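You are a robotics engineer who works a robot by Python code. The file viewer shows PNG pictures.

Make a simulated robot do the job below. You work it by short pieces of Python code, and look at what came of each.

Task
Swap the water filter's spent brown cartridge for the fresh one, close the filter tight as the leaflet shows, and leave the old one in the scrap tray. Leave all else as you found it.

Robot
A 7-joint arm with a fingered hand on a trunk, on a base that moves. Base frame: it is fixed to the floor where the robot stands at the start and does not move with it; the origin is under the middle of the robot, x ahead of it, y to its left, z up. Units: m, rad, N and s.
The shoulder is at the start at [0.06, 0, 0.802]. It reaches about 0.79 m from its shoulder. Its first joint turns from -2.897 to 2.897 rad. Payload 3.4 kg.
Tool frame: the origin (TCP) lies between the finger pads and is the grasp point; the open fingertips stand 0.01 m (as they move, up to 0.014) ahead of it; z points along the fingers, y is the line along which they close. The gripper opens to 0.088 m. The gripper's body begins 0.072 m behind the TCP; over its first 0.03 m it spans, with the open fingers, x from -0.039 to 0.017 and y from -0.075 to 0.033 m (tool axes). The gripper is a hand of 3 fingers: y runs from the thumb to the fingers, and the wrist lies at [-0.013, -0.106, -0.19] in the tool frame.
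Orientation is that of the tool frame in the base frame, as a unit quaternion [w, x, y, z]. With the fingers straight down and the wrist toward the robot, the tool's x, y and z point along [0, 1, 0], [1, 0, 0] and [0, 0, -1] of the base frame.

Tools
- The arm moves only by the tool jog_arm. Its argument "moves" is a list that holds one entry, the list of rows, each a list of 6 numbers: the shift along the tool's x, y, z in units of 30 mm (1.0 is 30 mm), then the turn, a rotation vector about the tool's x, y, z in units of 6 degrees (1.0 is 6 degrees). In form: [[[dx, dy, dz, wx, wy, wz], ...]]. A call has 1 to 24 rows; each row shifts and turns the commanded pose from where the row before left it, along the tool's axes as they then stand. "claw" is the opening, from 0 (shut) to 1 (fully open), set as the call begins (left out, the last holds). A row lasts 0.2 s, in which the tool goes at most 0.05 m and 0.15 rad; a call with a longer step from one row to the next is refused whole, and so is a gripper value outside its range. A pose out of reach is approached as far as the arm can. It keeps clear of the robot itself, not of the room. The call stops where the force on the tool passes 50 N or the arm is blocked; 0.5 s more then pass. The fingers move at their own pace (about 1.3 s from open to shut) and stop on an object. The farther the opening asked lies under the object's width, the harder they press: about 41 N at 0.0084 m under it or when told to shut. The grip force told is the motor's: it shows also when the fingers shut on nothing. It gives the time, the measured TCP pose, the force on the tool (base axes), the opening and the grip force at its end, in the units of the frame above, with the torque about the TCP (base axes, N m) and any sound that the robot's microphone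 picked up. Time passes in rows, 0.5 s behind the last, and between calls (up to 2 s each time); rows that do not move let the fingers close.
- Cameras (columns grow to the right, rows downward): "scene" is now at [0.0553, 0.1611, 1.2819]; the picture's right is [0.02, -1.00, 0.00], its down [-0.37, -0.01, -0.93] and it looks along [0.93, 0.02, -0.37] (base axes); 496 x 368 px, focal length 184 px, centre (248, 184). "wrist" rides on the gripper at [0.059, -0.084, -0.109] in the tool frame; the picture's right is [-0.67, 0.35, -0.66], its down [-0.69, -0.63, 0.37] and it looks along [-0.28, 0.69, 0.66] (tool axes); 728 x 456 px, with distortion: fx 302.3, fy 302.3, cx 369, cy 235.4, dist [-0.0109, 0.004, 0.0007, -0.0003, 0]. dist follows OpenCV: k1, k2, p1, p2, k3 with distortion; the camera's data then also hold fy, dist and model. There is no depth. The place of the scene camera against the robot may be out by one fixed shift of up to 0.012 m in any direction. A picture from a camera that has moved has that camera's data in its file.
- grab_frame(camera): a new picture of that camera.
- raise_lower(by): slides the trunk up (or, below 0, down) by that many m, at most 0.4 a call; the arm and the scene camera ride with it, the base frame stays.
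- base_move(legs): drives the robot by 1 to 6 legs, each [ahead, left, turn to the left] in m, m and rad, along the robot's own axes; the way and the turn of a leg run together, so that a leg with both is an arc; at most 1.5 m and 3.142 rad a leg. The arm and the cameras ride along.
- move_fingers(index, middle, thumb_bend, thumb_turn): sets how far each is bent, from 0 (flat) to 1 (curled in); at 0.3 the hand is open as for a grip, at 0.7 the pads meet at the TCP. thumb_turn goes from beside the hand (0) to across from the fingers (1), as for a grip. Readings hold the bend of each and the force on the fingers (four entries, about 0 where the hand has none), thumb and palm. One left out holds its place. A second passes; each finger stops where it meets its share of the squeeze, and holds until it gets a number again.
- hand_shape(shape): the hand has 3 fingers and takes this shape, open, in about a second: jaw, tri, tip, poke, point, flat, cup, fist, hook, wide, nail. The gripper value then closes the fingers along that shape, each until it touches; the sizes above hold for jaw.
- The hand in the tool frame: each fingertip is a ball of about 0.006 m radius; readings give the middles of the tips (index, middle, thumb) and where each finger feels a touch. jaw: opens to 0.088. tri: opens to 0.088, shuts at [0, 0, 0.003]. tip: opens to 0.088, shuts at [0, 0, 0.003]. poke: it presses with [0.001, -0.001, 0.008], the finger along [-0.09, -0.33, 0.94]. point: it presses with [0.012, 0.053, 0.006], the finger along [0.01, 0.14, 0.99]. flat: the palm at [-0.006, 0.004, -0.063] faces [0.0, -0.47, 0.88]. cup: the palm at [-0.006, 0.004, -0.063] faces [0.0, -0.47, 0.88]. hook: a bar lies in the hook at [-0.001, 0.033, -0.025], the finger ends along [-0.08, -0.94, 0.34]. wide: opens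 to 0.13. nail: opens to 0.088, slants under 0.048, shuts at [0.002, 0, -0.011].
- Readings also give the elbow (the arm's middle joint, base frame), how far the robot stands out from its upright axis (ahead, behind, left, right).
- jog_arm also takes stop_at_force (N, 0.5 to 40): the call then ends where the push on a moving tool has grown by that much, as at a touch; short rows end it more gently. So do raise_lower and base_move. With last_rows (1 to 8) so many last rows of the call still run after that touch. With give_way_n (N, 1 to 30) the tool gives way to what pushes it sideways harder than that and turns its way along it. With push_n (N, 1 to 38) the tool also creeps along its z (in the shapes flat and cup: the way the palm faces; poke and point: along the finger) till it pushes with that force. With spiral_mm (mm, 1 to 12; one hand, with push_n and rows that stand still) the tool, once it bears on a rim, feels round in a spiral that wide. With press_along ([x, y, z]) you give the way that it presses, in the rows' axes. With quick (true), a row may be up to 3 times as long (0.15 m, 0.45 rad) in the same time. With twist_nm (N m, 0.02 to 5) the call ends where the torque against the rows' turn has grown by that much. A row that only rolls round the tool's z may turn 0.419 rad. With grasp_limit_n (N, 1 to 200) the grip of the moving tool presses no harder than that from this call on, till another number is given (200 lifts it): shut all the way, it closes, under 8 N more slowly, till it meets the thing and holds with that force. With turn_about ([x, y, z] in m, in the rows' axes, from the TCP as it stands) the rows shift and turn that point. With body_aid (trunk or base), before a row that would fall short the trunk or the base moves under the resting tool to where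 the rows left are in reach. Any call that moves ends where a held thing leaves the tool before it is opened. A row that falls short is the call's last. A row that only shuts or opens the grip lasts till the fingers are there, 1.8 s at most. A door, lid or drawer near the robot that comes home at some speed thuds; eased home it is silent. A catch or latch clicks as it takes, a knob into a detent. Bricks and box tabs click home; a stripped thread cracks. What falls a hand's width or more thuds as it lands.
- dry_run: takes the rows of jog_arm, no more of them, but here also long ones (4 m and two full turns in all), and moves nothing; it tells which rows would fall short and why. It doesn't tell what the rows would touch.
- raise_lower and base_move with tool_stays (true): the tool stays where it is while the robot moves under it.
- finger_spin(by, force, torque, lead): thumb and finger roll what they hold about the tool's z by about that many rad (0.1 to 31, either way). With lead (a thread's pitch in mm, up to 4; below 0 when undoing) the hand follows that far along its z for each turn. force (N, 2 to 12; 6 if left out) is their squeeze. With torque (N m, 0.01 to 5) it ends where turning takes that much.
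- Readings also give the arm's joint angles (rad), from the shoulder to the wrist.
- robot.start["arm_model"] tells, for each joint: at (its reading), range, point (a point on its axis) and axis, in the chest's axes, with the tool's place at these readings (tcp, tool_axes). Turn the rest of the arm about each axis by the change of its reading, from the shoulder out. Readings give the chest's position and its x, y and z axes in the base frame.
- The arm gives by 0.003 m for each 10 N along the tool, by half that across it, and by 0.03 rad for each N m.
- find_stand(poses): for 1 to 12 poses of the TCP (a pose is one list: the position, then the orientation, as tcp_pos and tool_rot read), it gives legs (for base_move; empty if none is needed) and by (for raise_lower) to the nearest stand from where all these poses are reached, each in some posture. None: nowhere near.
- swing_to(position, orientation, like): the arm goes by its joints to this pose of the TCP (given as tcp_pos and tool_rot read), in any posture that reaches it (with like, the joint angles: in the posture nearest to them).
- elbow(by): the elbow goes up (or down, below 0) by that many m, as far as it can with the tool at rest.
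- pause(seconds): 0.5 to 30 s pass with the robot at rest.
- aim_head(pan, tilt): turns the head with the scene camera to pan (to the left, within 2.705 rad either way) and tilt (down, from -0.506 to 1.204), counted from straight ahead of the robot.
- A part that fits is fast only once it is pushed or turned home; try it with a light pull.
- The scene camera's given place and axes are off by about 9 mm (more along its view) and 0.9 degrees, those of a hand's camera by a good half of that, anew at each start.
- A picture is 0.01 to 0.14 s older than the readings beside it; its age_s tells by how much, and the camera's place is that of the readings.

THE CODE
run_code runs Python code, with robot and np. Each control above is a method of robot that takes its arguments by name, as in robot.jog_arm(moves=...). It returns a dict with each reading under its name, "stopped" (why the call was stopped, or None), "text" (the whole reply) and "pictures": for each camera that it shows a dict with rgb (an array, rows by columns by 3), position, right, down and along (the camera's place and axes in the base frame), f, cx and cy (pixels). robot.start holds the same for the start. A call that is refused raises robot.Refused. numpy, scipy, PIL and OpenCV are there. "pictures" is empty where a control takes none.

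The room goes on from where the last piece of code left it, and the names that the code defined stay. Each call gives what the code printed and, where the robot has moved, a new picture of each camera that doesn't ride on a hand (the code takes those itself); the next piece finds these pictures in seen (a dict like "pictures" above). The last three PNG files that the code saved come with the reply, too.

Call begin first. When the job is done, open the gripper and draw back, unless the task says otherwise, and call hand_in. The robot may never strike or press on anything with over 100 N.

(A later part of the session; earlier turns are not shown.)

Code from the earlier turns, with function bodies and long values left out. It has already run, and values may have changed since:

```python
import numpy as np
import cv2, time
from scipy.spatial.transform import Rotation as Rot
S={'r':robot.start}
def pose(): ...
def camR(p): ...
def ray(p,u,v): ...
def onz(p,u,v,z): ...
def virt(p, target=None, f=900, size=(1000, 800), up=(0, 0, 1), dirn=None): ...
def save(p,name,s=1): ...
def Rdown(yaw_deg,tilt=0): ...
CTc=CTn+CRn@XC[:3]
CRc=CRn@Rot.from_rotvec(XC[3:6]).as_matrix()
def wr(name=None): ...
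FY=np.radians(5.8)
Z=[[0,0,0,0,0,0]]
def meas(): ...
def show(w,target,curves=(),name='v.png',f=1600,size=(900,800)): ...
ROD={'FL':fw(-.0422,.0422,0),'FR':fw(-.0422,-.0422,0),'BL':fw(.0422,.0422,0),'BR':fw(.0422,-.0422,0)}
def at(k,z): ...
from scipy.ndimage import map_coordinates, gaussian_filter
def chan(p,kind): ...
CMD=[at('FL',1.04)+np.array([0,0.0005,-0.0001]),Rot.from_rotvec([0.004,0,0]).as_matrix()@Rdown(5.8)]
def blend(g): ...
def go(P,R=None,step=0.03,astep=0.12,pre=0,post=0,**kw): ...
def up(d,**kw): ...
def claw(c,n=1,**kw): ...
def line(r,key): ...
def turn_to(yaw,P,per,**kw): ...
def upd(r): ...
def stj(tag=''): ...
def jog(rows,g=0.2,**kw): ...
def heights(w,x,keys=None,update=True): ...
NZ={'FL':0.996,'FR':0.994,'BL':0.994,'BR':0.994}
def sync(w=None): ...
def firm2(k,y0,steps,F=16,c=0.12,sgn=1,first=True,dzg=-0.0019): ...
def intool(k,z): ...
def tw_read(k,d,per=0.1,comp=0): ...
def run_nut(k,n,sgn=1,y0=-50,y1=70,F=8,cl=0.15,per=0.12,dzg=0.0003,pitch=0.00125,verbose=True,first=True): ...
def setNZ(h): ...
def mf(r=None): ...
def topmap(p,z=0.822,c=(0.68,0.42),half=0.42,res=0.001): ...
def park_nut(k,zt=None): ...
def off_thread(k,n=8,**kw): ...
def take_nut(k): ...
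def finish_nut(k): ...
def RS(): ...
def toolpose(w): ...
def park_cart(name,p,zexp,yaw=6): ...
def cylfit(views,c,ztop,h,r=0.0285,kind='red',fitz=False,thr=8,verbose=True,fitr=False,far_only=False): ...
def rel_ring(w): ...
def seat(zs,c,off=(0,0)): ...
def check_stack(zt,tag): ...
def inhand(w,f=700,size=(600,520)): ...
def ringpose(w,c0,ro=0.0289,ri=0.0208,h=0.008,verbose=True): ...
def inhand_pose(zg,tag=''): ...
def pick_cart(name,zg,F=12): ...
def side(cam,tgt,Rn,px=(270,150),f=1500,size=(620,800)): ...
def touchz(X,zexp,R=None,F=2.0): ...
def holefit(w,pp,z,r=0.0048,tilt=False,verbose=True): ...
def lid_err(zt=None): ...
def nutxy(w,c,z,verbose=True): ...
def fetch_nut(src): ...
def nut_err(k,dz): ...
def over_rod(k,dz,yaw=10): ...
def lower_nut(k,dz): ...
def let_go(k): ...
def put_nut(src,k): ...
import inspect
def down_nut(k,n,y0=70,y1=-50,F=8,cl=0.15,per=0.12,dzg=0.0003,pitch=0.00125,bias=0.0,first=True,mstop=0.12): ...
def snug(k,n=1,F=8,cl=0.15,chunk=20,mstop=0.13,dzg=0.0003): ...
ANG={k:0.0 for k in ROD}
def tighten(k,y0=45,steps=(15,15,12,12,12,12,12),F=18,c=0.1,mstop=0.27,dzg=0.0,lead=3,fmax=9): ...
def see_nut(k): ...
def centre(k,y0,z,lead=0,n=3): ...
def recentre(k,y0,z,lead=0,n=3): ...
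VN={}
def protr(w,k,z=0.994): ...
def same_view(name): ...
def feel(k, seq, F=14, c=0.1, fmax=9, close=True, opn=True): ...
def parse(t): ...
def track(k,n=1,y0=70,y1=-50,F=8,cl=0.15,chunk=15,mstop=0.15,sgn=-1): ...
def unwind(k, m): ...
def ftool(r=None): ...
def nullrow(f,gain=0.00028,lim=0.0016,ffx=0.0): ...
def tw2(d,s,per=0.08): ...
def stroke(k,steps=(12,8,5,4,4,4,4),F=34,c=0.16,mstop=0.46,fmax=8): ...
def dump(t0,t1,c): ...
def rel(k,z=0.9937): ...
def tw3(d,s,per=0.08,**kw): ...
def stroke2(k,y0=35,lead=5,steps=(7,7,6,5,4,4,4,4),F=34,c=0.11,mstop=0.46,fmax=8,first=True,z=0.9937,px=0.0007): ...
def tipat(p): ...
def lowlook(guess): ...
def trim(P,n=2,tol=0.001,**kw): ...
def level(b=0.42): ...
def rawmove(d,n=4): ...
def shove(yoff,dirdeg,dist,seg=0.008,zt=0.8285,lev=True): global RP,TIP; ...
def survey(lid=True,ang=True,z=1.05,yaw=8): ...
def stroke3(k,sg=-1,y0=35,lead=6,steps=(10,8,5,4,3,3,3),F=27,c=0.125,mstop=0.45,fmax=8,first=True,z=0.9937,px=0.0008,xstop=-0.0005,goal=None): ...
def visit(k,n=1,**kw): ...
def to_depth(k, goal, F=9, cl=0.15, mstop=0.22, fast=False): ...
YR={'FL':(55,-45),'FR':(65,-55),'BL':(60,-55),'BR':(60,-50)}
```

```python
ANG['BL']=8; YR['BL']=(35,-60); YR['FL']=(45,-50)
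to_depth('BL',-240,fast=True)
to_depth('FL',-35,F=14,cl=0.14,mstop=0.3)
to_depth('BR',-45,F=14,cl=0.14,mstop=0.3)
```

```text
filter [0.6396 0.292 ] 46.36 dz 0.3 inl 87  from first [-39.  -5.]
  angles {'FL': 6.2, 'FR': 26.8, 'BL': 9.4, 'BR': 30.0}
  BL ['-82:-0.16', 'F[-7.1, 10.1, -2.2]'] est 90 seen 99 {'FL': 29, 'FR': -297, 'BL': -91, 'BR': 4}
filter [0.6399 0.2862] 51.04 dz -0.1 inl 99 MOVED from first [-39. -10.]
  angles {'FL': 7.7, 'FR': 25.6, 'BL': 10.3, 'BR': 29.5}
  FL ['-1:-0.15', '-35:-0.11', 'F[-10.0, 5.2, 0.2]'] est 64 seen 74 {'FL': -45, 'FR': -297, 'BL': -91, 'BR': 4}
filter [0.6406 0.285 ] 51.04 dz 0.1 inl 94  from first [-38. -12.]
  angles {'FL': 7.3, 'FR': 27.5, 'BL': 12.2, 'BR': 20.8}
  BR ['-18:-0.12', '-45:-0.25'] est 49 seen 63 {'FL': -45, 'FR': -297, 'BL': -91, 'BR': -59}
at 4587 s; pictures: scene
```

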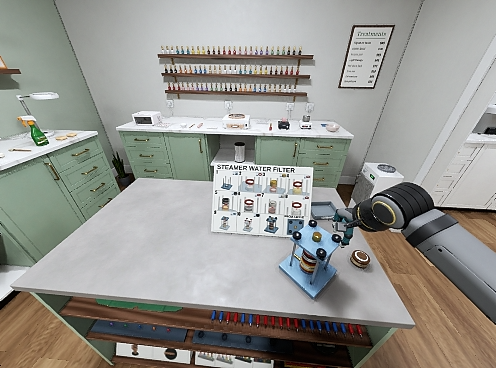

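```python
def sweep(k,ys,z=1.02):
    go(at(k,z+0.01),Rdown(ys[0]),step=0.025); go(at(k,z),post=1); out=[]
    for y in ys:
        r=go(at(k,z),Rdown(y),astep=0.12,g=0); P,R,w=meas(); print('  yaw',y,'err',((P-at(k,z))*1000).round(1),np.round(r['joint angles'],2).tolist(),r['elbow'])
stj('now'); sweep('BL',[-60,-35,-10,15,40,15,-10,-35,-60])
```

```text
now t 4586.6  p [0.597, 0.2437, 1.0477] yaw 7.9 F  [-0.71, -0.34, 0.04] M [0.0, -0.04, -0.01] gap 0.0387 ff [0.0, 0.0, 0.1]
      J [1.815, 0.864, 2.253, 1.894, -0.932, 1.237, 0.449] chest [0.1741, 0.2535, 0.9479]  [2.269, -1.92]
  yaw -60 err [-0.2  1.5  0.3] [1.84, -0.22, 2.05, 1.54, -0.44, 1.39, 1.44] [0.279, 0.3261, 1.1988]
  yaw -35 err [-1.9  0.5 -0.6] [1.68, 0.12, 2.06, 1.73, -0.72, 1.22, 1.26] [0.2625, 0.2467, 1.2063]
  yaw -10 err [-0.8 -2.  -1.6] [1.69, 0.37, 2.12, 1.84, -0.82, 1.07, 0.91] [0.2655, 0.1799, 1.1977]
  yaw 15 err [-0.8 -1.3 -1.6] [1.58, 0.62, 2.05, 1.85, -0.82, 1.01, 0.47] [0.2808, 0.1273, 1.1704]
  yaw 40 err [-1.2 -0.5 -0.7] [1.41, 0.85, 1.99, 1.76, -0.77, 1.1, -0.0] [0.3152, 0.0911, 1.1274]
  yaw 15 err [-0.4 -1.1 -0.7] [1.58, 0.61, 2.06, 1.85, -0.8, 1.0, 0.47] [0.2787, 0.1301, 1.169]
  yaw -10 err [-1.6 -1.3 -1. ] [1.7, 0.37, 2.13, 1.84, -0.81, 1.06, 0.92] [0.2627, 0.1846, 1.1973]
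  yaw -35 err [ 0.  -0.2 -0.4] [1.7, 0.12, 2.08, 1.73, -0.71, 1.21, 1.26] [0.2634, 0.2496, 1.2104]
  yaw -60 err [-1.5  1.4 -0.4] [1.82, -0.2, 2.04, 1.56, -0.46, 1.38, 1.46] [0.2734, 0.3238, 1.2015]
at 4601 s; pictures: scene
```

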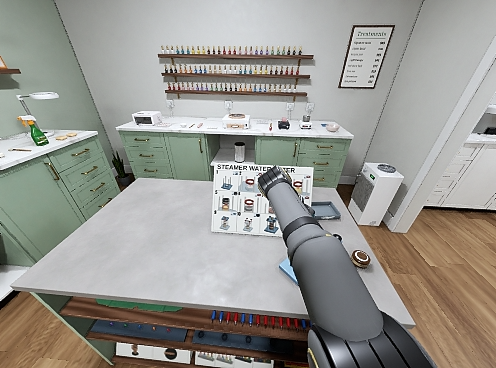

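```python
def depths(keys=('FR','FL','BL','BR')):
    ims=[]; out={}
    for k in keys:
        go(at(k,max(1.025,CMD[0][2])),Rdown(20),step=0.025,claw=0.5); go(at(k,1.004),step=0.01,post=2)
        w=wr(); up(0.021,step=0.012)
        try: out[k]=protr2(w,k)
        except Exception as e: out[k]=str(e)
        v=show(w,at(k,0.992),name=None,f=2000,size=(600,560)); im=np.ascontiguousarray(v['ov']); cv2.putText(im,k,(5,25),0,0.9,(255,0,0),2); ims.append(im); VN2[k]=w
    print('  protrusion',out)
    if len(ims)==4: save(np.vstack([np.hstack(ims[:2]),np.hstack(ims[2:])]),'a.png')
    return out
VN2={}
def protr2(w,k,z=0.994):
    # rod-only: far top edge and near foot edge, scaled by the rod's width
    L=chan(w,'light'); cam=w['position']; c=ROD[k][:2].copy(); va=np.arctan2(c[1]-cam[1],c[0]-cam[0]); e1=np.array([np.cos(va),np.sin(va)]); e2=np.array([-e1[1],e1[0]])
    v=virt(w,at(c,z+0.002),f=3000,size=(400,400)); g=gaussian_filter(v['rgb'].astype(float).mean(2),2)
    from scipy.ndimage import label
    bg=np.median(g[(np.hypot(*np.mgrid[-200:200,-200:200])<175)&(np.hypot(*np.mgrid[-200:200,-200:200])>135)]); top=np.median(g[150:175,185:215]); thr=bg+0.5*(min(top,110)-bg)
    lab,_=label(g>thr); m=lab==lab[200,200]; ys,xs=np.nonzero(m); u0=xs.mean()
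    col=m[:,int(u0)-8:int(u0)+8]; vt=np.mean([np.nonzero(col[:,j])[0].min() for j in range(16)]); vb=np.mean([np.nonzero(col[:,j])[0].max() for j in range(16)])
    B=onz(v,u0,vb,z); c2=B[:2]+0.004*e1; W=ray(v,u0,vt); s=((c2+0.004*e1-cam[:2])@e1)/(W[:2]@e1)
    return round(float((cam[2]+s*W[2]-z)*1000),2)
print({k:protr2(VN[k][0],k) if False else None for k in VN})
up(0.03); w,x=survey(); depths()
```

```text
{'FR': None, 'FL': None, 'BL': None, 'BR': None}
filter [0.6406 0.2865] 51.06 dz 0.9 inl 99  from first [-38. -10.]
  angles {'FL': 7.7, 'FR': 27.1, 'BL': 11.3, 'BR': 21.8}
  protrusion {'FR': 3.17, 'FL': 4.07, 'BL': 4.16, 'BR': 4.13}
at 4618 s; pictures: scene, a.png
```

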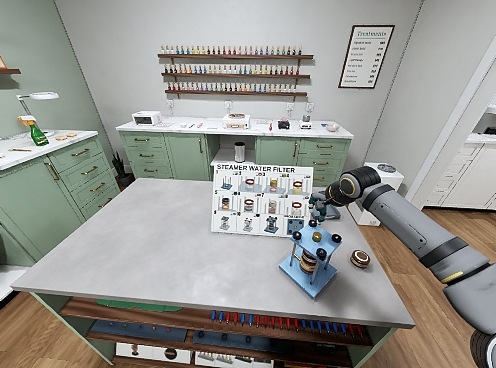

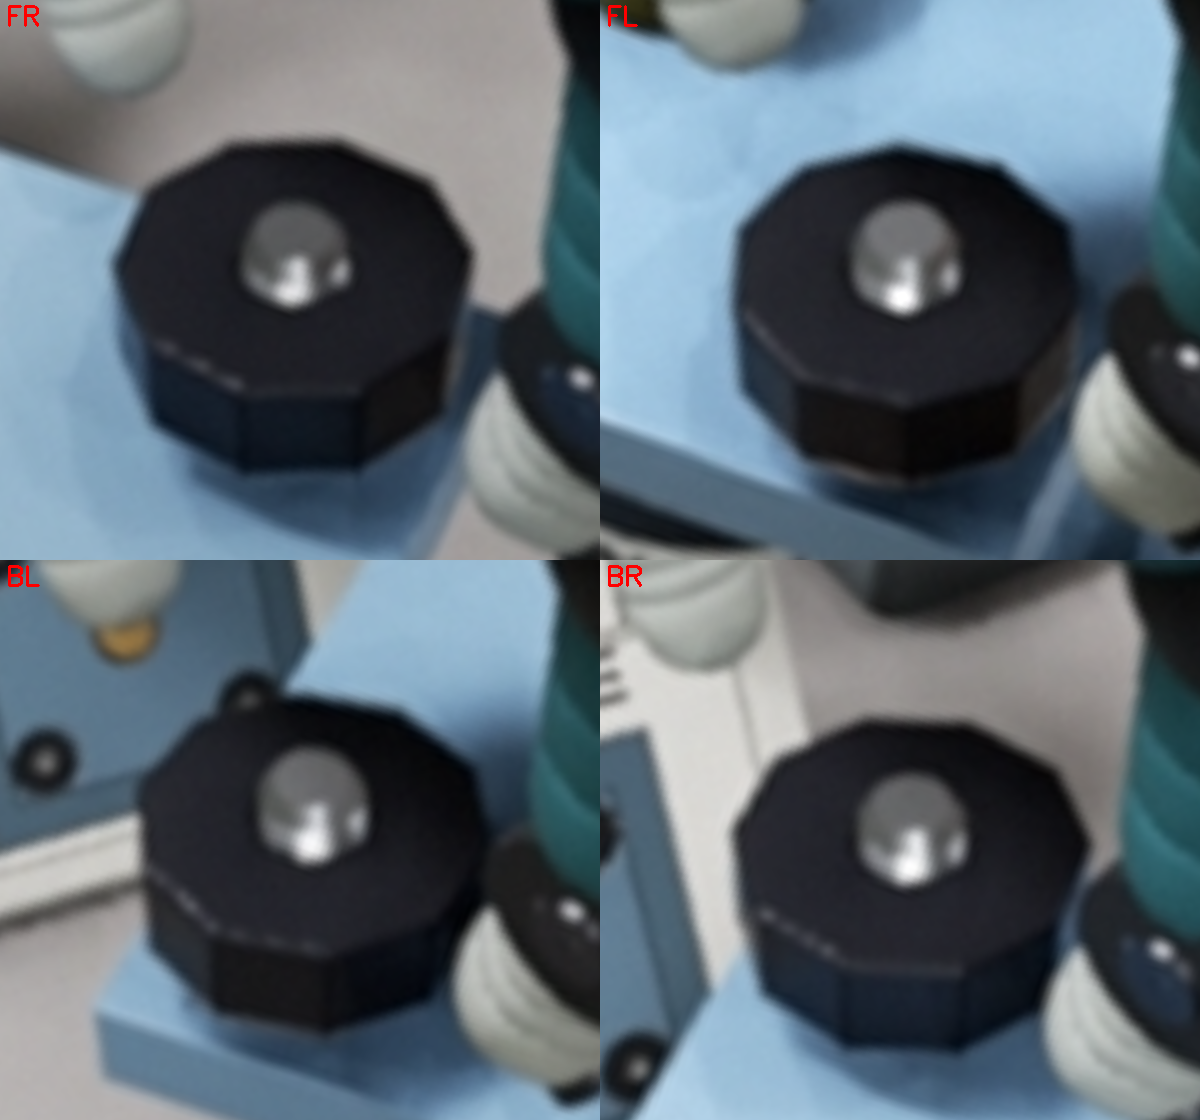

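```python
ANG['BL']=-19; ANG['FL']=-45; ANG['BR']=-23
for k in ('BL','FL','BR'): NZ[k]=0.9942
w,x=survey()
w,x=visit('BL',2,sg=1,y0=-25,F=20,c=0.15,steps=(10,10,10,12,12,12),mstop=0.4,z=0.994,lead=3,px=0.0003)
```

```text
(off cmd by [-3.7 -2.1 -1.3] )
filter [0.6399 0.2867] 51.07 dz 0.5 inl 96  from first [-39. -10.]
  angles {'FL': 7.4, 'FR': 27.4, 'BL': 4.1, 'BR': 21.2}
  resync [-2.8 -1.2 -1.5]
  (off cmd by [4.3 1.9 3.3] )
   BL start ang 10.5 4 p [1.1 0.2 0.1] yaw -32 J2 0.141
  (off cmd by [4.1 0.8 1.5] )
  (off cmd by [4.2 1.  1.2] )
  (off cmd by [3.3 0.8 2.2] )
  (off cmd by [3.3 1.4 2.4] )
  (off cmd by [3.1 1.9 2.3] )
  (off cmd by [3.  1.6 2.3] )
  (off cmd by [3.2 1.9 2.3] )
     ['-22 M0.12 F-1,5 x2.7', '-38 M0.08 F-2,3 x0.4', '-50 M0.08 F-4,2 x0.4', '-64 M0.07 F-3,3 x0.4', '-74 M0.08 F-3,4 x0.7', '-74? M0.06 F-2,2 x0.5'] 
    -> angle 5.8 depth -86.4 p [ 0.8 -0.4  0. ] F [-0.2, -0.2, -0.5] thumb [0.0001, -0.0268, 0.0018]
   BL start ang 3.9 4 p [-0.3  0.4 -0.2] yaw -39 J2 0.075
     ['-90 M0.04 F-1,-2 x1.3', '-97 M0.05 F-3,-1 x3.1', '-109 M0.06 F-1,1 x1.2', '-123 M0.04 F2,-0 x0.3', '-136 M0.04 F1,1 x0.3', '-136? M0.04 F1,2 x0.3'] 
    -> angle 30.8 depth -149.3 p [ 0.3 -0.8 -0.8] F [0.4, 0.2, -0.1] thumb [0.0, -0.027, 0.002]
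  (off cmd by [ 0.7 -4.  -2.1] )
filter [0.6401 0.2853] 51.04 dz -0.6 inl 91  from first [-39. -11.]
  angles {'FL': 7.4, 'FR': 25.7, 'BL': 29.7, 'BR': 20.5}
  resync [ 1.3 -3.1 -1.8]
{'FL': -45, 'FR': -297, 'BL': -149, 'BR': -23}
at 4660 s; pictures: scene
```

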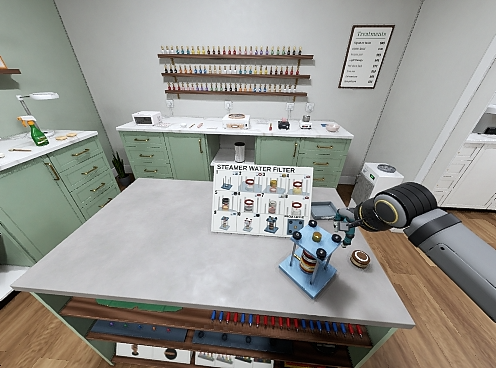

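```python
def sync(w=None):
    P,R,_=meas() if w is None else (None,None,None)
    if w is not None: R=camR(w)@CRc.T; P=w['position']-R@CTc
    e=P-CMD[0]; g=1 if np.linalg.norm(e)>0.008 else 0.35
    if np.linalg.norm(e)>0.003: print('  sync',(e*1000).round(1))
    CMD[0]=CMD[0]+g*e; CMD[1]=Rot.from_rotvec(g*Rot.from_matrix(R@CMD[1].T).as_rotvec()).as_matrix()@CMD[1]
exec(inspect.getsource(stroke3).replace("p,a,_=rel(k,z); CMD[0]=at(k,z)+pose()[1]@p","p,a,_=rel(k,z)"))
NZ['BL']=0.9947; NZ['FR']=0.9952
go(at('BL',1.04),Rdown(-20),post=2); sync(); go(at('FR',1.04),Rdown(30),post=2); sync(); w,x=survey()
track('BL',1,y0=50,y1=-70,sgn=1); w,x=survey()
track('BL',1,y0=50,y1=-70,sgn=-1); w,x=survey(); print(ANG)
```

```text
(off cmd by [-2.9  5.2  0.7] )
  sync [-2.3  3.7  0.9]
filter [0.6405 0.2855] 51.0 dz 0.5 inl 94  from first [-38. -11.]
  angles {'FL': 7.6, 'FR': 26.8, 'BL': 29.8, 'BR': 21.1}
  BL NZ 995.1 ang 0.6 ['-160:-0.02', '-174:-0.01', '-189:-0.01', '-205:-0.04', '-219:-0.04', '-232:-0.05', '-245:-0.02', '-264:-0.02'] 
  open ang 34.3
filter [0.6397 0.2861] 51.09 dz -0.2 inl 99  from first [-39. -10.]
  angles {'FL': 7.8, 'FR': 27.0, 'BL': 0.2, 'BR': 20.8}
  BL NZ 994.7 ang 26.8 ['-250:0.05', '-237:0.02', '-221:0.04', '-207:0.01', '-193:0.01', '-174:0.01', '-162:0.01', '-147:0.06'] 
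  open ang 26.0
filter [0.6404 0.2865] 51.0 dz -0.5 inl 94  from first [-38. -10.]
  angles {'FL': 7.4, 'FR': 26.9, 'BL': 26.4, 'BR': 19.8}
{'FL': -45, 'FR': -297.4, 'BL': np.float64(-146.69999999999996), 'BR': -23}
at 4708 s; pictures: scene
```

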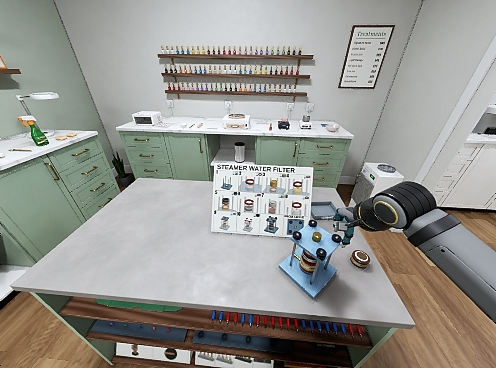

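```python
track('FR',2,y0=62,y1=-58,sgn=-1); w,x=survey()
track('BL',1,y0=50,y1=-70,sgn=-1,mstop=0.16); w,x=survey(); print(ANG)
```

```text
FR NZ 994.8 ang 15.4 ['-281:0.03', '-268:0.04', '-254:0.02', '-238:0.01', '-224:0.07', '-203:0.01', '-193:0.01', '-178:0.03'] 
  FR NZ 994.4 ang 3.7 ['-164:0.05', '-149:0.04', '-134:0.01', '-118:0.02', '-104:0.03', '-88:0.00', '-73:0.05', '-58:0.03'] 
  open ang 2.4
filter [0.6396 0.2863] 50.97 dz -0.0 inl 96  from first [-39. -10.]
  angles {'FL': 8.0, 'FR': 4.0, 'BL': 26.6, 'BR': 20.7}
  BL NZ 994.4 ang 13.9 ['-136:0.04', '-121:0.09', '-105:0.12', '-96:0.07', '-97:0.11', '-86:0.12', '-75:0.14', '-62:0.17'] 
  open ang 13.6
filter [0.6405 0.2859] 51.12 dz 0.0 inl 97  from first [-38. -11.]
  angles {'FL': 7.9, 'FR': 3.9, 'BL': 16.4, 'BR': 21.0}
{'FL': -45, 'FR': np.float64(-58.19999999999999), 'BL': np.float64(-61.999999999999936), 'BR': -23}
at 4766 s; pictures: scene
```

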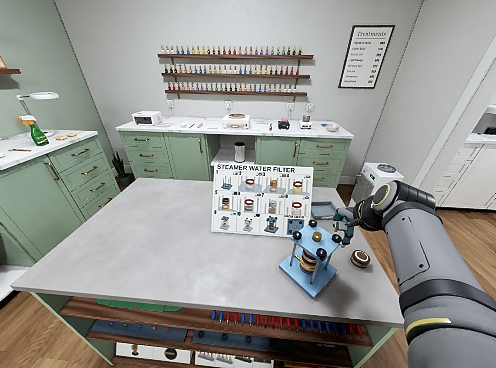

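```python
ANG['BL']=-63
w,x=visit('FR',1,sg=-1,F=20,c=0.15,steps=(10,10,10,10,10,8),mstop=0.3,lead=4,z=0.994,px=0.0003)
w,x=visit('FL',1,sg=1,y0=-25,F=20,c=0.15,steps=(10,10,10,12,12,12),mstop=0.4,z=0.994,lead=3,px=0.0003)
w,x=visit('BR',1,sg=1,y0=-25,F=20,c=0.15,steps=(10,10,10,12,12,12),mstop=0.4,z=0.994,lead=3,px=0.0003)
```

```text
FR start ang 3.6 4 p [-0.7  0.3 -0.2] yaw 41 J2 0.049
     ['-58? M0.14 F-1,4 x1.2', '-45 M0.13 F0,1 x1.4', '-36 M0.15 F-1,1 x0.3', '-36? M0.18 F-1,0 x0.3', '-36? M0.21 F-1,1 x-1.2', '-36? M0.18 F1,-0 x0.4'] 
    -> angle None depth -35.8 p [-1.1 -3.   0.1] F [-0.4, -0.6, -0.5] thumb [-0.0002, -0.0268, 0.002]
filter [0.6393 0.285 ] 51.07 dz -0.1 inl 97  from first [-39. -12.]
  angles {'FL': 7.6, 'FR': 27.3, 'BL': 16.3, 'BR': 20.6}
{'FL': -45, 'FR': -36, 'BL': -63, 'BR': -23}
   FL start ang 8.0 3 p [ 1.6 -1.5  0.3] yaw -34 J2 -0.428
     ['-46 M-0.11 F3,5 x5.8', '-46 M0.07 F5,3 x7.4', '-46? M0.02 F8,3 x1.2'] 
    -> angle 7.1 depth -44.1 p [ 1.3 -0.5  0. ] F [-0.4, 0.2, -0.7] thumb [0.0, -0.0257, 0.0018]
filter [0.6406 0.2862] 51.03 dz 1.0 inl 96  from first [-38. -10.]
  angles {'FL': 7.0, 'FR': 27.6, 'BL': 21.2, 'BR': 19.6}
{'FL': -44, 'FR': -36, 'BL': -63, 'BR': -23}
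   BR start ang 21.3 4 p [-0.4  0.8  1.3] yaw -21 J2 0.084
     ['-23? M0.03 F-1,1 x0.9', '-23? M0.04 F0,0 x0.5', '-21 M0.03 F2,-0 x-1.8', '-34 M0.03 F1,4 x-1.8', '-45 M0.04 F-2,1 x0.3', '-45? M0.03 F-3,4 x-0.9'] 
    -> angle 17.8 depth -55.5 p [-0.5  0.8  0.7] F [0.2, -0.1, -0.2] thumb [0.0001, -0.0275, 0.0022]
filter [0.6406 0.2858] 51.05 dz 0.0 inl 93  from first [-38. -11.]
  angles {'FL': 6.8, 'FR': 27.7, 'BL': 16.4, 'BR': 20.4}
{'FL': -44, 'FR': -36, 'BL': -63, 'BR': -56}
at 4832 s; pictures: scene
```

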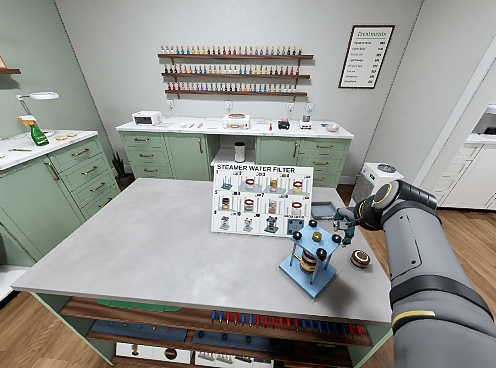

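```python
ANG['FR']=-10; ANG['BR']=-130; NZ['BR']=0.9946; NZ['FL']=0.9944
track('BR',2,y0=60,y1=-45,sgn=1); w,x=survey()
track('FL',2,y0=75,y1=-30,sgn=1); w,x=survey(); print(ANG)
```

```text
BR NZ 995.0 ang 18.6 ['-145:-0.05', '-159:-0.06', '-173:-0.01', '-188:-0.05', '-205:-0.02', '-222:-0.05', '-236:-0.06'] 
  BR NZ 995.3 ang 8.2 ['-243:0.02', '-260:-0.06', '-277:-0.03', '-291:-0.01', '-306:-0.03', '-320:-0.03', '-334:-0.05'] 
  open ang 11.0
filter [0.64  0.286] 51.07 dz 0.3 inl 96  from first [-39. -11.]
  angles {'FL': 7.4, 'FR': 28.1, 'BL': 17.4, 'BR': 8.2}
  FL NZ 994.8 ang 2.2 ['-58:-0.03', '-73:-0.02', '-89:-0.02', '-104:-0.03', '-117:-0.04', '-131:-0.05', '-147:0.01'] 
  FL NZ 995.1 ang 32.5 ['-156:-0.03', '-172:-0.02', '-188:-0.05', '-202:-0.03', '-217:-0.02', '-230:-0.04', '-249:-0.01'] 
  open ang 32.8
filter [0.6405 0.2865] 51.04 dz 0.1 inl 97  from first [-38. -10.]
  angles {'FL': 31.9, 'FR': 27.9, 'BL': 16.4, 'BR': 9.6}
{'FL': np.float64(-249.16666666666663), 'FR': -10, 'BL': -63, 'BR': np.float64(-333.80000000000007)}
at 4899 s; pictures: scene
```

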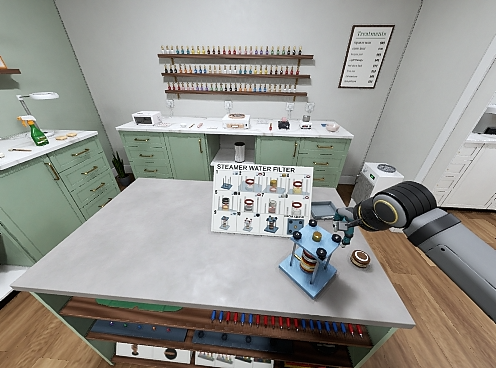

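```python
track('FL',2,y0=67,y1=-23,sgn=-1); w,x=survey()
track('BR',3,y0=60,y1=-45,sgn=-1,mstop=0.135); w,x=survey(); print(ANG)
```

```text
FL NZ 994.8 ang 18.4 ['-236:0.05', '-219:0.02', '-205:0.04', '-191:0.06', '-176:0.04', '-164:0.03'] 
  FL NZ 994.5 ang 35.3 ['-147:0.06', '-130:0.03', '-115:0.02', '-101:0.00', '-86:0.03', '-73:0.02'] 
  open ang 0.3
filter [0.6397 0.2856] 50.95 dz 0.1 inl 92  from first [-39. -11.]
  angles {'FL': 33.9, 'FR': 28.4, 'BL': 16.8, 'BR': 8.5}
  BR NZ 994.9 ang 12.4 ['-325:0.03', '-305:0.01', '-289:0.03', '-275:0.03', '-260:0.04', '-246:0.00', '-230:0.03'] 
  BR NZ 994.6 ang 26.7 ['-223:0.02', '-206:0.04', '-195:0.02', '-179:0.04', '-164:0.02', '-149:0.02', '-136:0.06'] 
  BR NZ 994.3 ang 11.8 ['-130:0.04', '-115:0.09', '-102:0.02', '-90:0.04', '-78:0.03', '-64:0.05', '-49:0.06'] 
  open ang 11.2
filter [0.6403 0.2861] 51.02 dz 0.1 inl 98  from first [-39. -11.]
  angles {'FL': 34.1, 'FR': 27.4, 'BL': 16.1, 'BR': 12.7}
{'FL': np.float64(-72.56666666666659), 'FR': -10, 'BL': -63, 'BR': np.float64(-49.10000000000019)}
at 4979 s; pictures: scene
```

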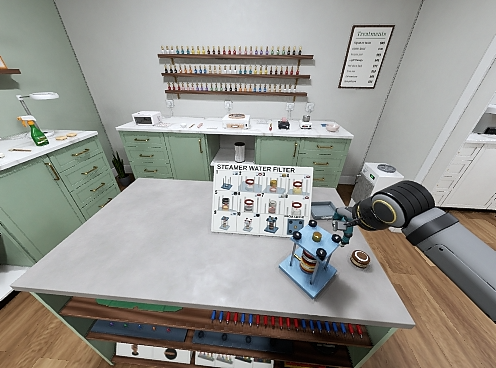

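```python
depths(); depths(); w,x=survey()
```

```text
(off cmd by [ 1.5  1.3 -5.3] )
  protrusion {'FR': 4.1, 'FL': 4.11, 'BL': 3.96, 'BR': 3.94}
  protrusion {'FR': 4.06, 'FL': 3.92, 'BL': 4.05, 'BR': 4.1}
filter [0.6405 0.2866] 51.1 dz -0.0 inl 99  from first [-38. -10.]
  angles {'FL': 34.0, 'FR': 27.2, 'BL': 16.8, 'BR': 13.0}
at 5009 s; pictures: scene, a.png
```

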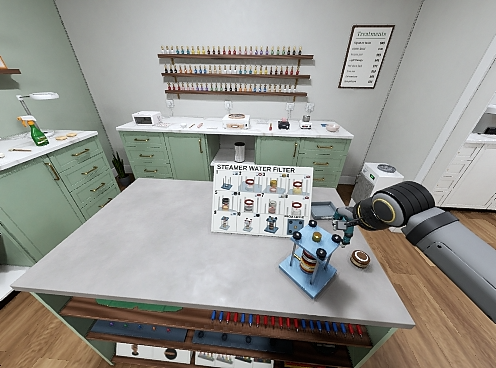

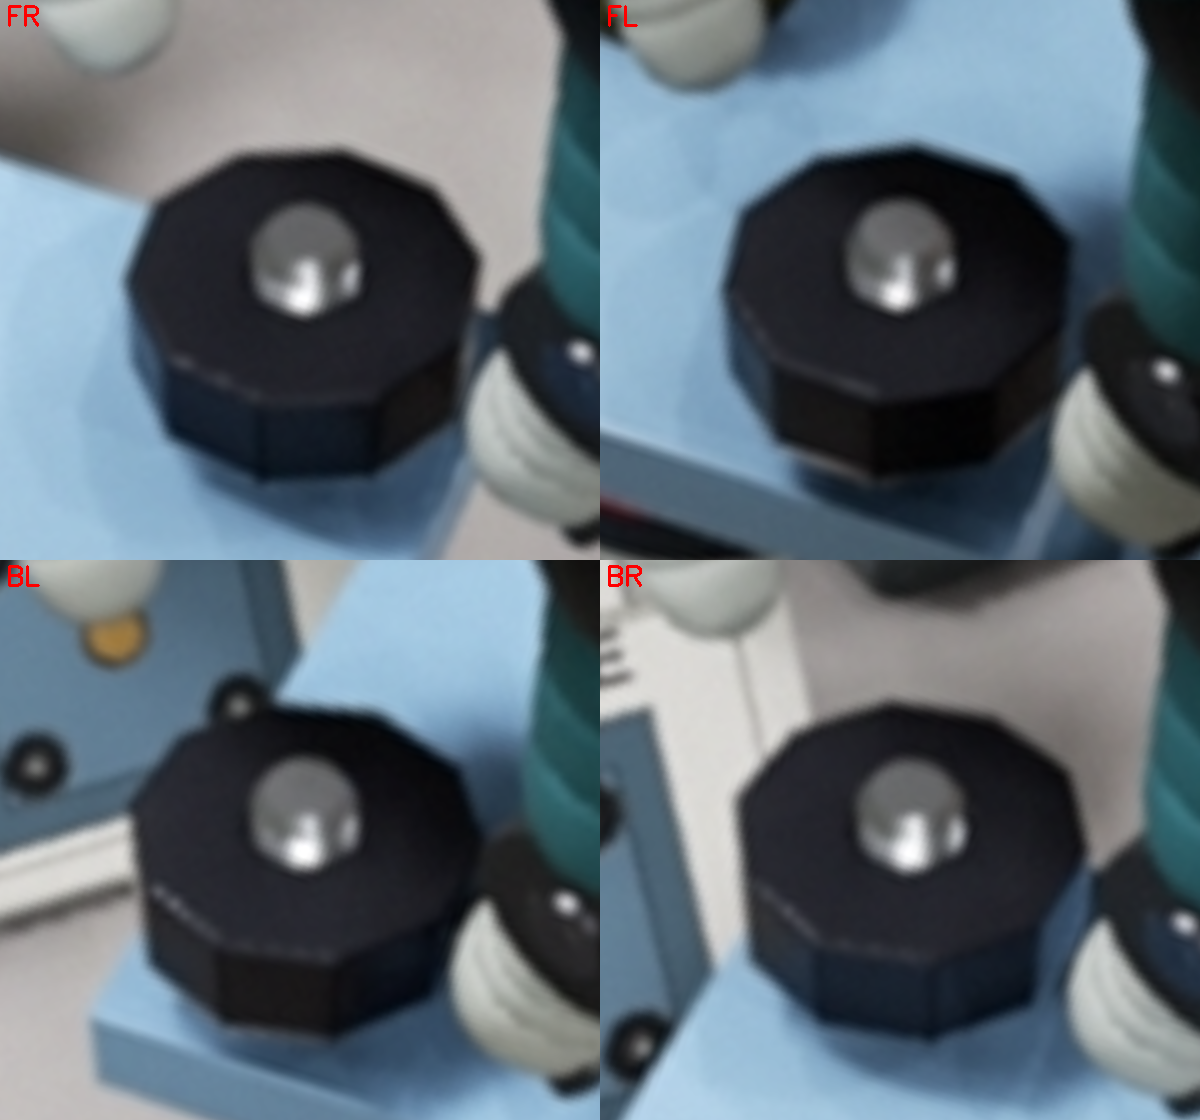

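```python
for k in ROD: NZ[k]=0.9942
w,x=visit('FL',1,sg=-1,y0=45,F=18,c=0.15,steps=(10,8,8,8,8,8),mstop=0.25,lead=4,z=0.994,px=0.0003)
w,x=visit('BR',1,sg=-1,y0=40,F=18,c=0.15,steps=(10,8,8,8,8),mstop=0.25,lead=4,z=0.994,px=0.0003)
```

```text
FL start ang 33.5 4 p [-0.2 -0.2  1.5] yaw 35 J2 1.021
     ['-66 M0.02 F-0,2 x0.1', '-57 M0.05 F0,-1 x0.1', '-52 M0.02 F1,-1 x1.2', '-48 M0.07 F2,2 x0.6', '-38 M0.08 F2,1 x2.6', '-38? M0.06 F2,0 x1.9'] 
    -> angle 27.8 depth -30.8 p [ 0.2 -0.7 -1.3] F [0.5, -0.1, 0.6] thumb [0.0006, -0.0268, 0.0031]
filter [0.6392 0.2859] 51.1 dz -0.2 inl 102  from first [-40. -11.]
  angles {'FL': 25.9, 'FR': 27.7, 'BL': 17.4, 'BR': 13.0}
{'FL': -31, 'FR': -10, 'BL': -63, 'BR': -49}
   BR start ang 12.5 4 p [-0.1 -0.2  0.2] yaw 50 J2 1.035
     ['-47 M0.07 F2,2 x-2.1', '-42 M0.09 F3,2 x-2.1', '-32 M0.10 F-1,1 x-1.5', '-32? M0.13 F1,3 x0.9', '-32? M0.12 F-0,1 x2.2'] 
    -> angle 13.4 depth -14.0 p [-1.4  0.3  0.5] F [-0.6, 0.7, 0.0] thumb [0.0008, -0.0271, 0.0021]
filter [0.64  0.287] 51.08 dz 0.0 inl 94  from first [-39. -10.]
  angles {'FL': 26.2, 'FR': 27.4, 'BL': 17.2, 'BR': 12.8}
{'FL': -31, 'FR': -10, 'BL': -63, 'BR': -14}
at 5051 s; pictures: scene
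```

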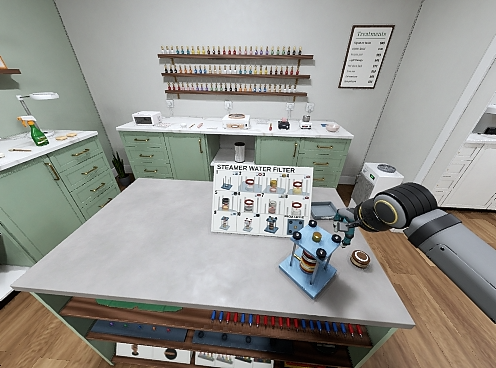

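```python
Y0={'FL':45,'BR':40,'BL':25,'FR':40}
def rnd(keys,n=1,**kw):
    for k in keys:
        a0=S['A'][k]; d0=ANG[k]
        w,x=visit(k,n,sg=-1,y0=Y0[k],**kw)
        a1=S['A'][k]
        if a0 is not None and a1 is not None:
            est=ANG[k]-d0; t=est+((a0-a1-est+10)%36-10); ANG[k]=d0+t; print('  =>',k,'turned %.0f, depth %.0f'%(t,ANG[k]))
        if S['slip']: break
rnd(['FL','BR','BL','FR'],F=22,c=0.14,steps=(10,9,8,8,8,8),mstop=0.33,lead=5,z=0.9939,px=0.0005)
```

```text
FL start ang 26.7 4 p [0.4 0.7 0.5] yaw 28 J2 0.979
     ['-31 M0.10 F-1,-1 x-2.4', '-22 M0.12 F-4,-2 x-2.4', '-11 M0.14 F-4,2 x1.2', '-3 M0.17 F-3,3 x1.2', '-3? M0.02 F3,12 x14.3'] 
  STOP stopped in row 4: the held thing left the tool; the commanded pose is now the measured one [0.5821, 0.2812, 1.0052] [0.1, -0.3, 12.4]
    slipped; lifted [-1.2, 0.3, 0.0]
  (off cmd by [-0.8 -1.4 -5.4] )
  (off cmd by [-0.3  0.4 -6.7] )
  (off cmd by [-0.7 -3.  -4. ] )
filter [0.6399 0.2848] 51.01 dz -0.1 inl 100  from first [-39. -12.]
  angles {'FL': 26.0, 'FR': 27.4, 'BL': 17.1, 'BR': 13.6}
  sync [-0.3 -2.4 -3.7]
{'FL': -3, 'FR': -10, 'BL': -63, 'BR': -14}
  => FL turned 36, depth 5
at 5073 s; pictures: scene
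```

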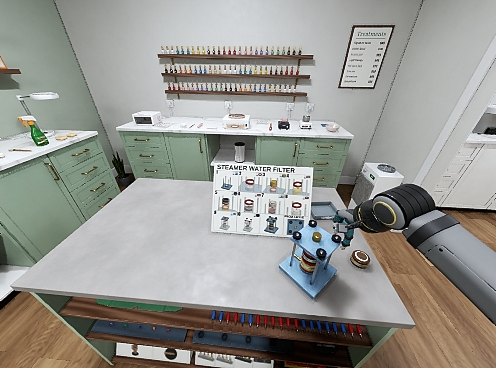

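```python
src=inspect.getsource(stroke3)
src=src.replace("(sg<0 and m>0.24 and tx>max(tmin+0.0025,xstop))","(sg<0 and ((m>0.24 and tx>max(tmin+0.0025,xstop)) or (i>=2 and tx>0.0007)))")
src=src.replace("F%.0f,%.0f x%.1f'%(ANG[k],'?'*(a is None),m,f[0],f[1],t[2][0]*1000)","F%.0f,%.0f x%.1f p%.1f,%.1f'%(ANG[k],'?'*(a is None),m,f[0],f[1],t[2][0]*1000,p[0]*1000,p[2]*1000)")
exec(src)
go(at('BL',1.04),Rdown(10),post=2); sync(); w,x=survey()
rnd(['BR','BL','FR'],F=22,c=0.14,steps=(10,9,8,7,6),mstop=0.33,lead=6,z=0.9934,px=0.0005)
```

```text
Traceback (most recent call last):
  File "code231", line 2, in <module>
    src=inspect.getsource(stroke3)
OSError: could not get source code
at 5073 s; pictures: none, as the robot has not moved
```

```python
def stroke3(k,sg=-1,y0=35,lead=6,steps=(10,8,5,4,3,3,3),F=27,c=0.125,mstop=0.45,fmax=8,first=True,z=0.9937,px=0.0008,xstop=-0.0005,goal=None):
    a=S['A'][k] or 0; fl=lambda a,y: y+((np.degrees(FY)+a+18-sg*lead-y+18)%36-18)
    yaw=fl(a,y0)
    if first:
        go(at(k,max(CMD[0][2],z+0.025)),Rdown(yaw-sg*20),step=0.025,claw=0.45); r=go(at(k,z+0.008),step=0.012)
        r=go(at(k,z),step=0.003,stop_at_force=5)
        if r['stopped']: return 0
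    else: go(CMD[0],Rdown(yaw-sg*20),step=0.004,astep=0.14,claw=0.45,g=0)
    tw3(sg*9,[0,0,0],per=0.1); As=[]
    for i in range(3):
        p,an,y=rel(k,z)
        if an is not None: As.append(a+(an-a+18)%36-18)
        yaw=fl(np.mean(As) if As else a,yaw); d=max(1.0,-sg*(y-yaw)/(3-i))
        tw3(sg*d,np.clip(-0.65*p,-0.003,0.003))
    p,an,y=rel(k,z)
    if an is not None: As.append(a+(an-a+18)%36-18)
    last=np.mean(As)%36 if As else a; S['A'][k]=last
    print('  ',k,'start ang %.1f'%last,len(As),'p',(p*1000).round(1),'yaw %.0f'%y,'J2',S['r']['joint angles'][1])
    if abs(p[0])>0.0016 or abs(p[2])>0.002: print('   off centre'); return 0
    r=claw(c,2,grasp_limit_n=8)
    if F>8: r=claw(c,1,grasp_limit_n=F)
    t=r['fingertips']; span0=t[0][1]-t[2][1]; out=[]; peak=0; m=0; tmin=0
    if not r['stopped'] and span0>0.027:
      p,_,_=rel(k,z)
      for i,d in enumerate(steps):
        s=np.clip(-0.4*(p-[-sg*(px if i else px/2),0,0]),-0.0008,0.0008)*[1,0.5,0.4]
        r=tw3(sg*d,s); t=r['fingertips']; span=t[0][1]-t[2][1]
        m=-sg*r['moment'][2]; peak=max(peak,m); tx=-sg*t[2][0]; tmin=min(tmin,tx); f=ftool()
        end=r['stopped'] or np.linalg.norm(f)>fmax or span<max(0.025,span0-0.0045) or m>=mstop or (sg<0 and ((m>0.24 and tx>max(tmin+0.0025,xstop)) or (i>=2 and tx>0.0007))) or (peak>0.25 and m<0.5*peak) or i==len(steps)-1
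        a=None
        if not end:
            p,a,_=rel(k,z)
            if a is not None: ANG[k]+=-sg*((-sg*(last-a)+8)%36-8); last=a
        out.append('%.0f%s M%.2f F%.0f,%.0f x%.1f p%.1f,%.1f'%(ANG[k],'?'*(a is None),m,f[0],f[1],t[2][0]*1000,p[0]*1000,p[2]*1000)+(line(r,'sound') or ''))
        if end or abs(p[0])>0.004 or (goal is not None and -sg*(ANG[k]-goal)>=0): break
    print('    ',out,r['stopped'] or '')
    t=r['fingertips']
    if r['stopped'] or t[0][1]-t[2][1]<0.024:
        blend(1); go(CMD[0]+[0,0,0.016],step=0.004,stop_at_force=10,g=0)
        r=claw(0.45,2,grasp_limit_n=8); print('    slipped; lifted',r['ft_force']); blend(1); S['slip']=True; return peak
    r=jog(Z,g=0,claw=0.45)
    p,a,_=rel(k,z)
    if a is not None: ANG[k]+=-sg*((-sg*(last-a)+12)%36-12); S['A'][k]=a
    print('    -> angle',a,'depth',round(ANG[k],1),'p',(p*1000).round(1),'F',r['ft_force']); return peak
go(at('BL',1.04),Rdown(10),post=2); sync(); w,x=survey()
rnd(['BR','BL','FR'],F=22,c=0.14,steps=(10,9,8,7,6),mstop=0.33,lead=6,z=0.9934,px=0.0005)
```

```text
filter [0.6398 0.2859] 51.02 dz 0.0 inl 98  from first [-39. -11.]
  angles {'FL': 25.9, 'FR': 27.9, 'BL': 17.2, 'BR': 14.0}
  (off cmd by [ 1.5 -2.2 -3.1] )
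   BR start ang 12.2 4 p [ 0.3 -0.4 -0.4] yaw 51 J2 1.047
  (off cmd by [-3.3  2.7  0.9] )
  (off cmd by [-4.4  3.2 -0.8] )
     ['-14? M0.20 F9,-1 x-0.4 p5.4,-1.0'] 
  (off cmd by [-4.3  3.4 -1.2] )
    -> angle 3.6 depth -5.4 p [2.1 1.5 1. ] F [-0.5, 0.5, -0.6]
filter [0.6397 0.2861] 50.99 dz -0.5 inl 95  from first [-39. -10.]
  angles {'FL': 26.6, 'FR': 27.7, 'BL': 17.9, 'BR': 7.9}
{'FL': 5, 'FR': -10, 'BL': -63, 'BR': -5}
  => BR turned 6, depth -8
   BL start ang 14.9 4 p [-0.6  0.9  1.4] yaw 18 J2 0.642
     ['-63 M0.08 F-4,2 x-3.3 p-1.1,1.1', '-63 M0.16 F-3,3 x-1.0 p0.2,0.3', '-55 M0.16 F-2,3 x-0.7 p0.2,0.9', '-55? M0.21 F-2,5 x1.9 p0.2,0.9'] 
    -> angle 0.6 depth -48.7 p [-0.4  0.2  1.7] F [-0.3, -0.3, 0.5]
filter [0.6397 0.2857] 51.0 dz -1.0 inl 95  from first [-39. -11.]
  angles {'FL': 26.5, 'FR': 28.1, 'BL': 34.6, 'BR': 8.3}
{'FL': 5, 'FR': -10, 'BL': -49, 'BR': -8}
  => BL turned 19, depth -44
   FR start ang 26.8 4 p [-0.9  0.1 -0.4] yaw 29 J2 1.052
  (off cmd by [ 5.5  0.3 -2. ] )
     ['-12 M0.01 F0,1 x-2.4 p-0.9,-0.2', '-11 M0.11 F2,2 x-2.6 p0.1,-1.4', '-1 M0.22 F-1,-1 x-0.9 p-0.9,-0.2', '8 M0.20 F-4,-2 x-0.2 p-1.8,-0.8', '8? M-0.04 F-1,12 x10.2 p-1.8,-0.8'] 
  STOP stopped in row 4: the held thing left the tool; the commanded pose is now the measured one [0.6455, 0.2295, 1.0045] [0.7, -0.4, 0.1]
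    slipped; lifted [0.7, 0.6, 0.0]
filter [0.6386 0.2836] 48.66 dz -1.5 inl 92 MOVED from first [-40. -13.]
  angles {'FL': 25.9, 'FR': 4.3, 'BL': 34.3, 'BR': 7.6}
{'FL': 5, 'FR': 8, 'BL': -44, 'BR': -8}
  => FR turned 24, depth 14
at 5136 s; pictures: scene
```

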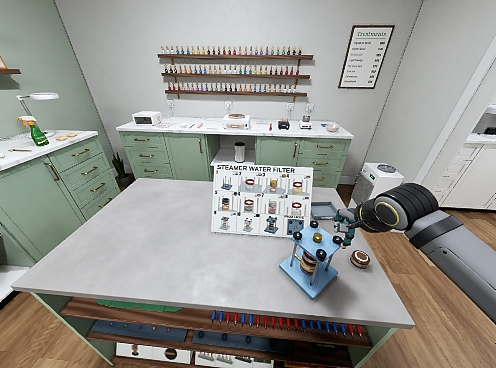

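```python
go([0.54,0.25,1.19],Rdown(0),post=1); stj('high')
p,R=pose(); q=S['r']['tool_rot']
try:
    r=upd(robot.swing_to(position=[float(a) for a in p],orientation=[float(a) for a in q],like=[-1.7,0.55,-2.3,1.7,0.7,1.4,-0.6])); blend(1); stj('swung'); print(r['elbow'])
except robot.Refused as e: print('refused',e)
jog(Z*2); sync(); w,x=survey(); stj('survey')
```

```text
high t 5137.4  p [0.5416, 0.2503, 1.1907] yaw 0.0 F [-0.3, 0.2, -0.5] M [-0.02, 0.03, 0.03] gap 0.0384 ff [0.0, 0.0, 0.0]
      J [1.84, 0.649, 2.487, 1.428, -0.803, 1.635, 0.454] chest [0.1741, 0.2536, 0.9493]  [1.222, -1.396]
swung t 5145.2  p [0.5401, 0.2498, 1.1921] yaw 0.2 F [0.9, -0.5, 0.4] M [0.01, 0.01, 0.03] gap 0.0384 ff [0.1, 0.0, 0.0]
      J [-1.503, 0.597, -2.501, 1.429, 0.831, 1.653, -0.586] chest [0.1741, 0.2541, 0.9497] None
[0.2469, 0.386, 1.1826]
filter [0.6381 0.2843] 48.98 dz -0.5 inl 96  from first [-41. -12.]
  angles {'FL': 26.7, 'FR': 5.5, 'BL': 35.4, 'BR': 8.0}
  sync [ 1.   2.3 -2. ]
survey t 5147.8  p [0.5938, 0.2444, 1.0485] yaw 7.7 F  [0.54, 0.08, -0.36] M [-0.01, 0.03, 0.0] gap 0.0384 ff [0.0, 0.0, 0.0]
      J [-1.564, 0.621, -2.302, 1.899, 0.93, 1.241, -0.866] chest [0.1742, 0.2541, 0.9489]  [2.269, -1.92]
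at 5148 s; pictures: scene
```

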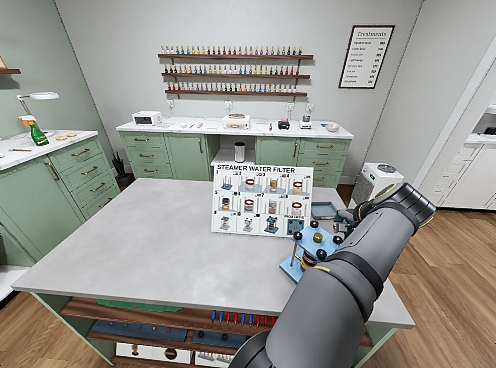

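```python
Y0={'FL':35,'BR':35,'BL':30,'FR':35}
def visit(k,n=1,**kw):
    S['slip']=False; sg=kw.get('sg',-1)
    for i in range(n):
        d0=ANG[k]; pk=stroke3(k,first=i==0,**kw); S['pk']=pk
        if S['slip'] or pk>=kw.get('mstop',0.45) or S['r']['stopped'] or np.linalg.norm(S['r']['ft_force'])>3 or np.linalg.norm(CMD[0][:2]-ROD[k][:2])>0.006: break
    up(0.025,step=0.01); w,x=survey(); return w,x
KW=dict(F=27,c=0.125,steps=(10,8,7,5),mstop=0.4,lead=6,z=0.9937,px=0.0008)
rnd(['BR','BL'],n=2,**KW); print({k:round(float(v)) for k,v in ANG.items()})
```

```text
BR start ang 11.1 4 p [-0.1  0.8 -0.9] yaw 47 J2 -0.442
     ['-8? M0.02 F1,2 x-1.5 p1.4,0.7', '-8? M0.12 F3,0 x-3.9 p2.0,-0.4', '-8? M0.15 F2,2 x-2.5 p1.6,-0.1', '-8? M0.21 F1,-2 x-1.0 p1.6,-0.1'] 
    -> angle None depth -7.9 p [ 0.2 -1.7 -0.9] F [0.1, 0.1, -0.5]
   BR start ang 11.2 4 p [-0.4  0.2 -0.8] yaw 40 J2 -0.382
     ['10 M0.00 F-2,1 x-1.4 p-1.3,-0.8', '12 M0.09 F-5,4 x-4.5 p-1.0,-0.3', '11 M0.15 F-3,3 x-3.1 p0.0,-0.7', '11? M0.20 F-3,4 x-0.8 p0.0,-0.7'] 
    -> angle 22.0 depth 17.3 p [-0.3  0.6 -0.5] F [0.0, 0.0, -0.1]
filter [0.6381 0.2841] 48.83 dz -0.3 inl 92  from first [-41. -13.]
  angles {'FL': 26.5, 'FR': 4.6, 'BL': 35.1, 'BR': 21.2}
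  => BR turned 23, depth 15
   BL start ang 35.8 4 p [ 0.2 -0.1 -0. ] yaw 37 J2 0.209
     ['-44 M0.16 F1,2 x-1.7 p0.7,0.5', '-38 M0.23 F2,-0 x-3.2 p0.4,1.2', '-38? M0.26 F3,1 x6.1 p0.4,1.2'] 
    -> angle 21.3 depth -29.2 p [-0.2  0.2  1.7] F [0.1, 0.3, -0.4]
   BL start ang 20.4 4 p [-0.8  1.9  1.2] yaw 21 J2 0.382
     ['-31 M0.14 F4,1 x-4.2 p0.6,0.5', '-30 M0.16 F-2,4 x-4.2 p-1.2,-0.2', '-25 M0.23 F-3,4 x-2.1 p-2.3,1.2', '-25? M0.26 F-4,5 x-3.8 p-2.3,1.2'] 
    -> angle 6.8 depth -15.7 p [-1.6 -0.2  0.7] F [-0.2, 0.1, -0.1]
filter [0.6378 0.283 ] 48.72 dz -1.2 inl 94  from first [-41. -14.]
  angles {'FL': 27.0, 'FR': 4.8, 'BL': 2.7, 'BR': 21.6}
  sync [ 1.5 -1.8 -2.3]
  => BL turned 32, depth -11
{'FL': 5, 'FR': 14, 'BL': -11, 'BR': 15}
at 5211 s; pictures: scene
```

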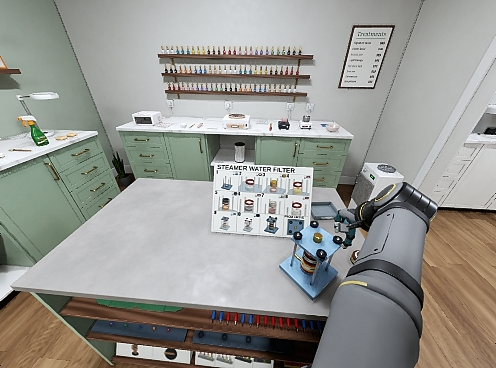

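```python
rnd(['FL','FR','BR'],n=2,**KW); print({k:round(float(v)) for k,v in ANG.items()})
```

```text
FL start ang 26.4 4 p [-0.1 -0.1  0.8] yaw 27 J2 0.597
     ['6 M0.05 F2,-1 x-2.8 p1.0,0.8', '7 M0.15 F3,1 x-4.6 p1.1,1.4', '18 M0.16 F-0,0 x-2.1 p0.4,0.8', '18? M0.17 F0,2 x0.0 p0.4,0.8'] 
    -> angle 6.4 depth 25.4 p [-0.1  1.   0.3] F [0.5, 0.2, 0.7]
   FL start ang 6.5 4 p [-0.1 -0.8 -0. ] yaw 43 J2 0.428
     ['25 M0.01 F1,-0 x-1.6 p0.5,-0.3', '27 M0.14 F3,-1 x-4.1 p0.8,-0.6', '36 M0.21 F1,1 x-2.1 p0.5,-0.1', '36? M0.24 F0,1 x-1.5 p0.5,-0.1'] 
    -> angle 24.3 depth 43.6 p [-0.2 -0.1  0.1] F [0.2, 0.2, 1.0]
filter [0.6379 0.2845] 48.91 dz -0.7 inl 89  from first [-41. -12.]
  angles {'FL': 25.3, 'FR': 4.6, 'BL': 3.5, 'BR': 21.6}
  => FL turned 38, depth 43
   FR start ang 4.7 4 p [-0.8  0.6  0.3] yaw 41 J2 -0.129
     ['14 M0.09 F-2,3 x-2.5 p-0.7,0.3', '14 M0.18 F-1,-0 x-2.5 p0.0,0.8', '14? M0.20 F0,4 x0.2 p2.0,0.6', '14? M0.24 F0,3 x0.9 p2.0,0.6'] 
    -> angle 25.8 depth 28.7 p [-0.3 -0.5  0.5] F [-0.3, 0.6, 0.3]
   FR start ang 24.4 4 p [-0.4  0.2  0.4] yaw 25 J2 0.248
     ['27 M0.10 F6,3 x-2.5 p2.1,0.5', '28 M0.19 F5,3 x-2.5 p-0.2,0.9', '33 M0.22 F4,2 x-2.5 p-0.4,0.4', '33? M0.25 F1,3 x-1.2 p-0.4,0.4'] 
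    -> angle None depth 32.6 p [ 0.6 -2.1  1.1] F [0.0, 1.1, 0.3]
filter [0.6389 0.2832] 48.87 dz -0.3 inl 92  from first [-40. -13.]
  angles {'FL': 25.6, 'FR': 13.8, 'BL': 6.0, 'BR': 21.6}
  => FR turned 27, depth 41
   BR start ang 19.8 2 p [-2.5  1.5 -1.1] yaw 21 J2 0.333
   off centre
   BR start ang 20.6 4 p [-0.4 -0.4 -1.2] yaw 21 J2 0.314
  (off cmd by [ 0.2  4.4 -1.3] )
     ['17 M0.18 F7,1 x-2.1 p2.2,1.0', '17? M0.26 F10,2 x-0.6 p2.2,1.0'] 
  (off cmd by [-0.6  5.  -2.3] )
    -> angle 14.0 depth 21.5 p [3.2 0.8 1.3] F [0.6, -0.8, 0.0]
filter [0.6385 0.2837] 48.92 dz -1.2 inl 87  from first [-40. -13.]
  angles {'FL': 25.7, 'FR': 13.4, 'BL': 5.0, 'BR': 7.9}
  => BR turned 14, depth 29
{'FL': 43, 'FR': 41, 'BL': -11, 'BR': 29}
at 5297 s; pictures: scene
```

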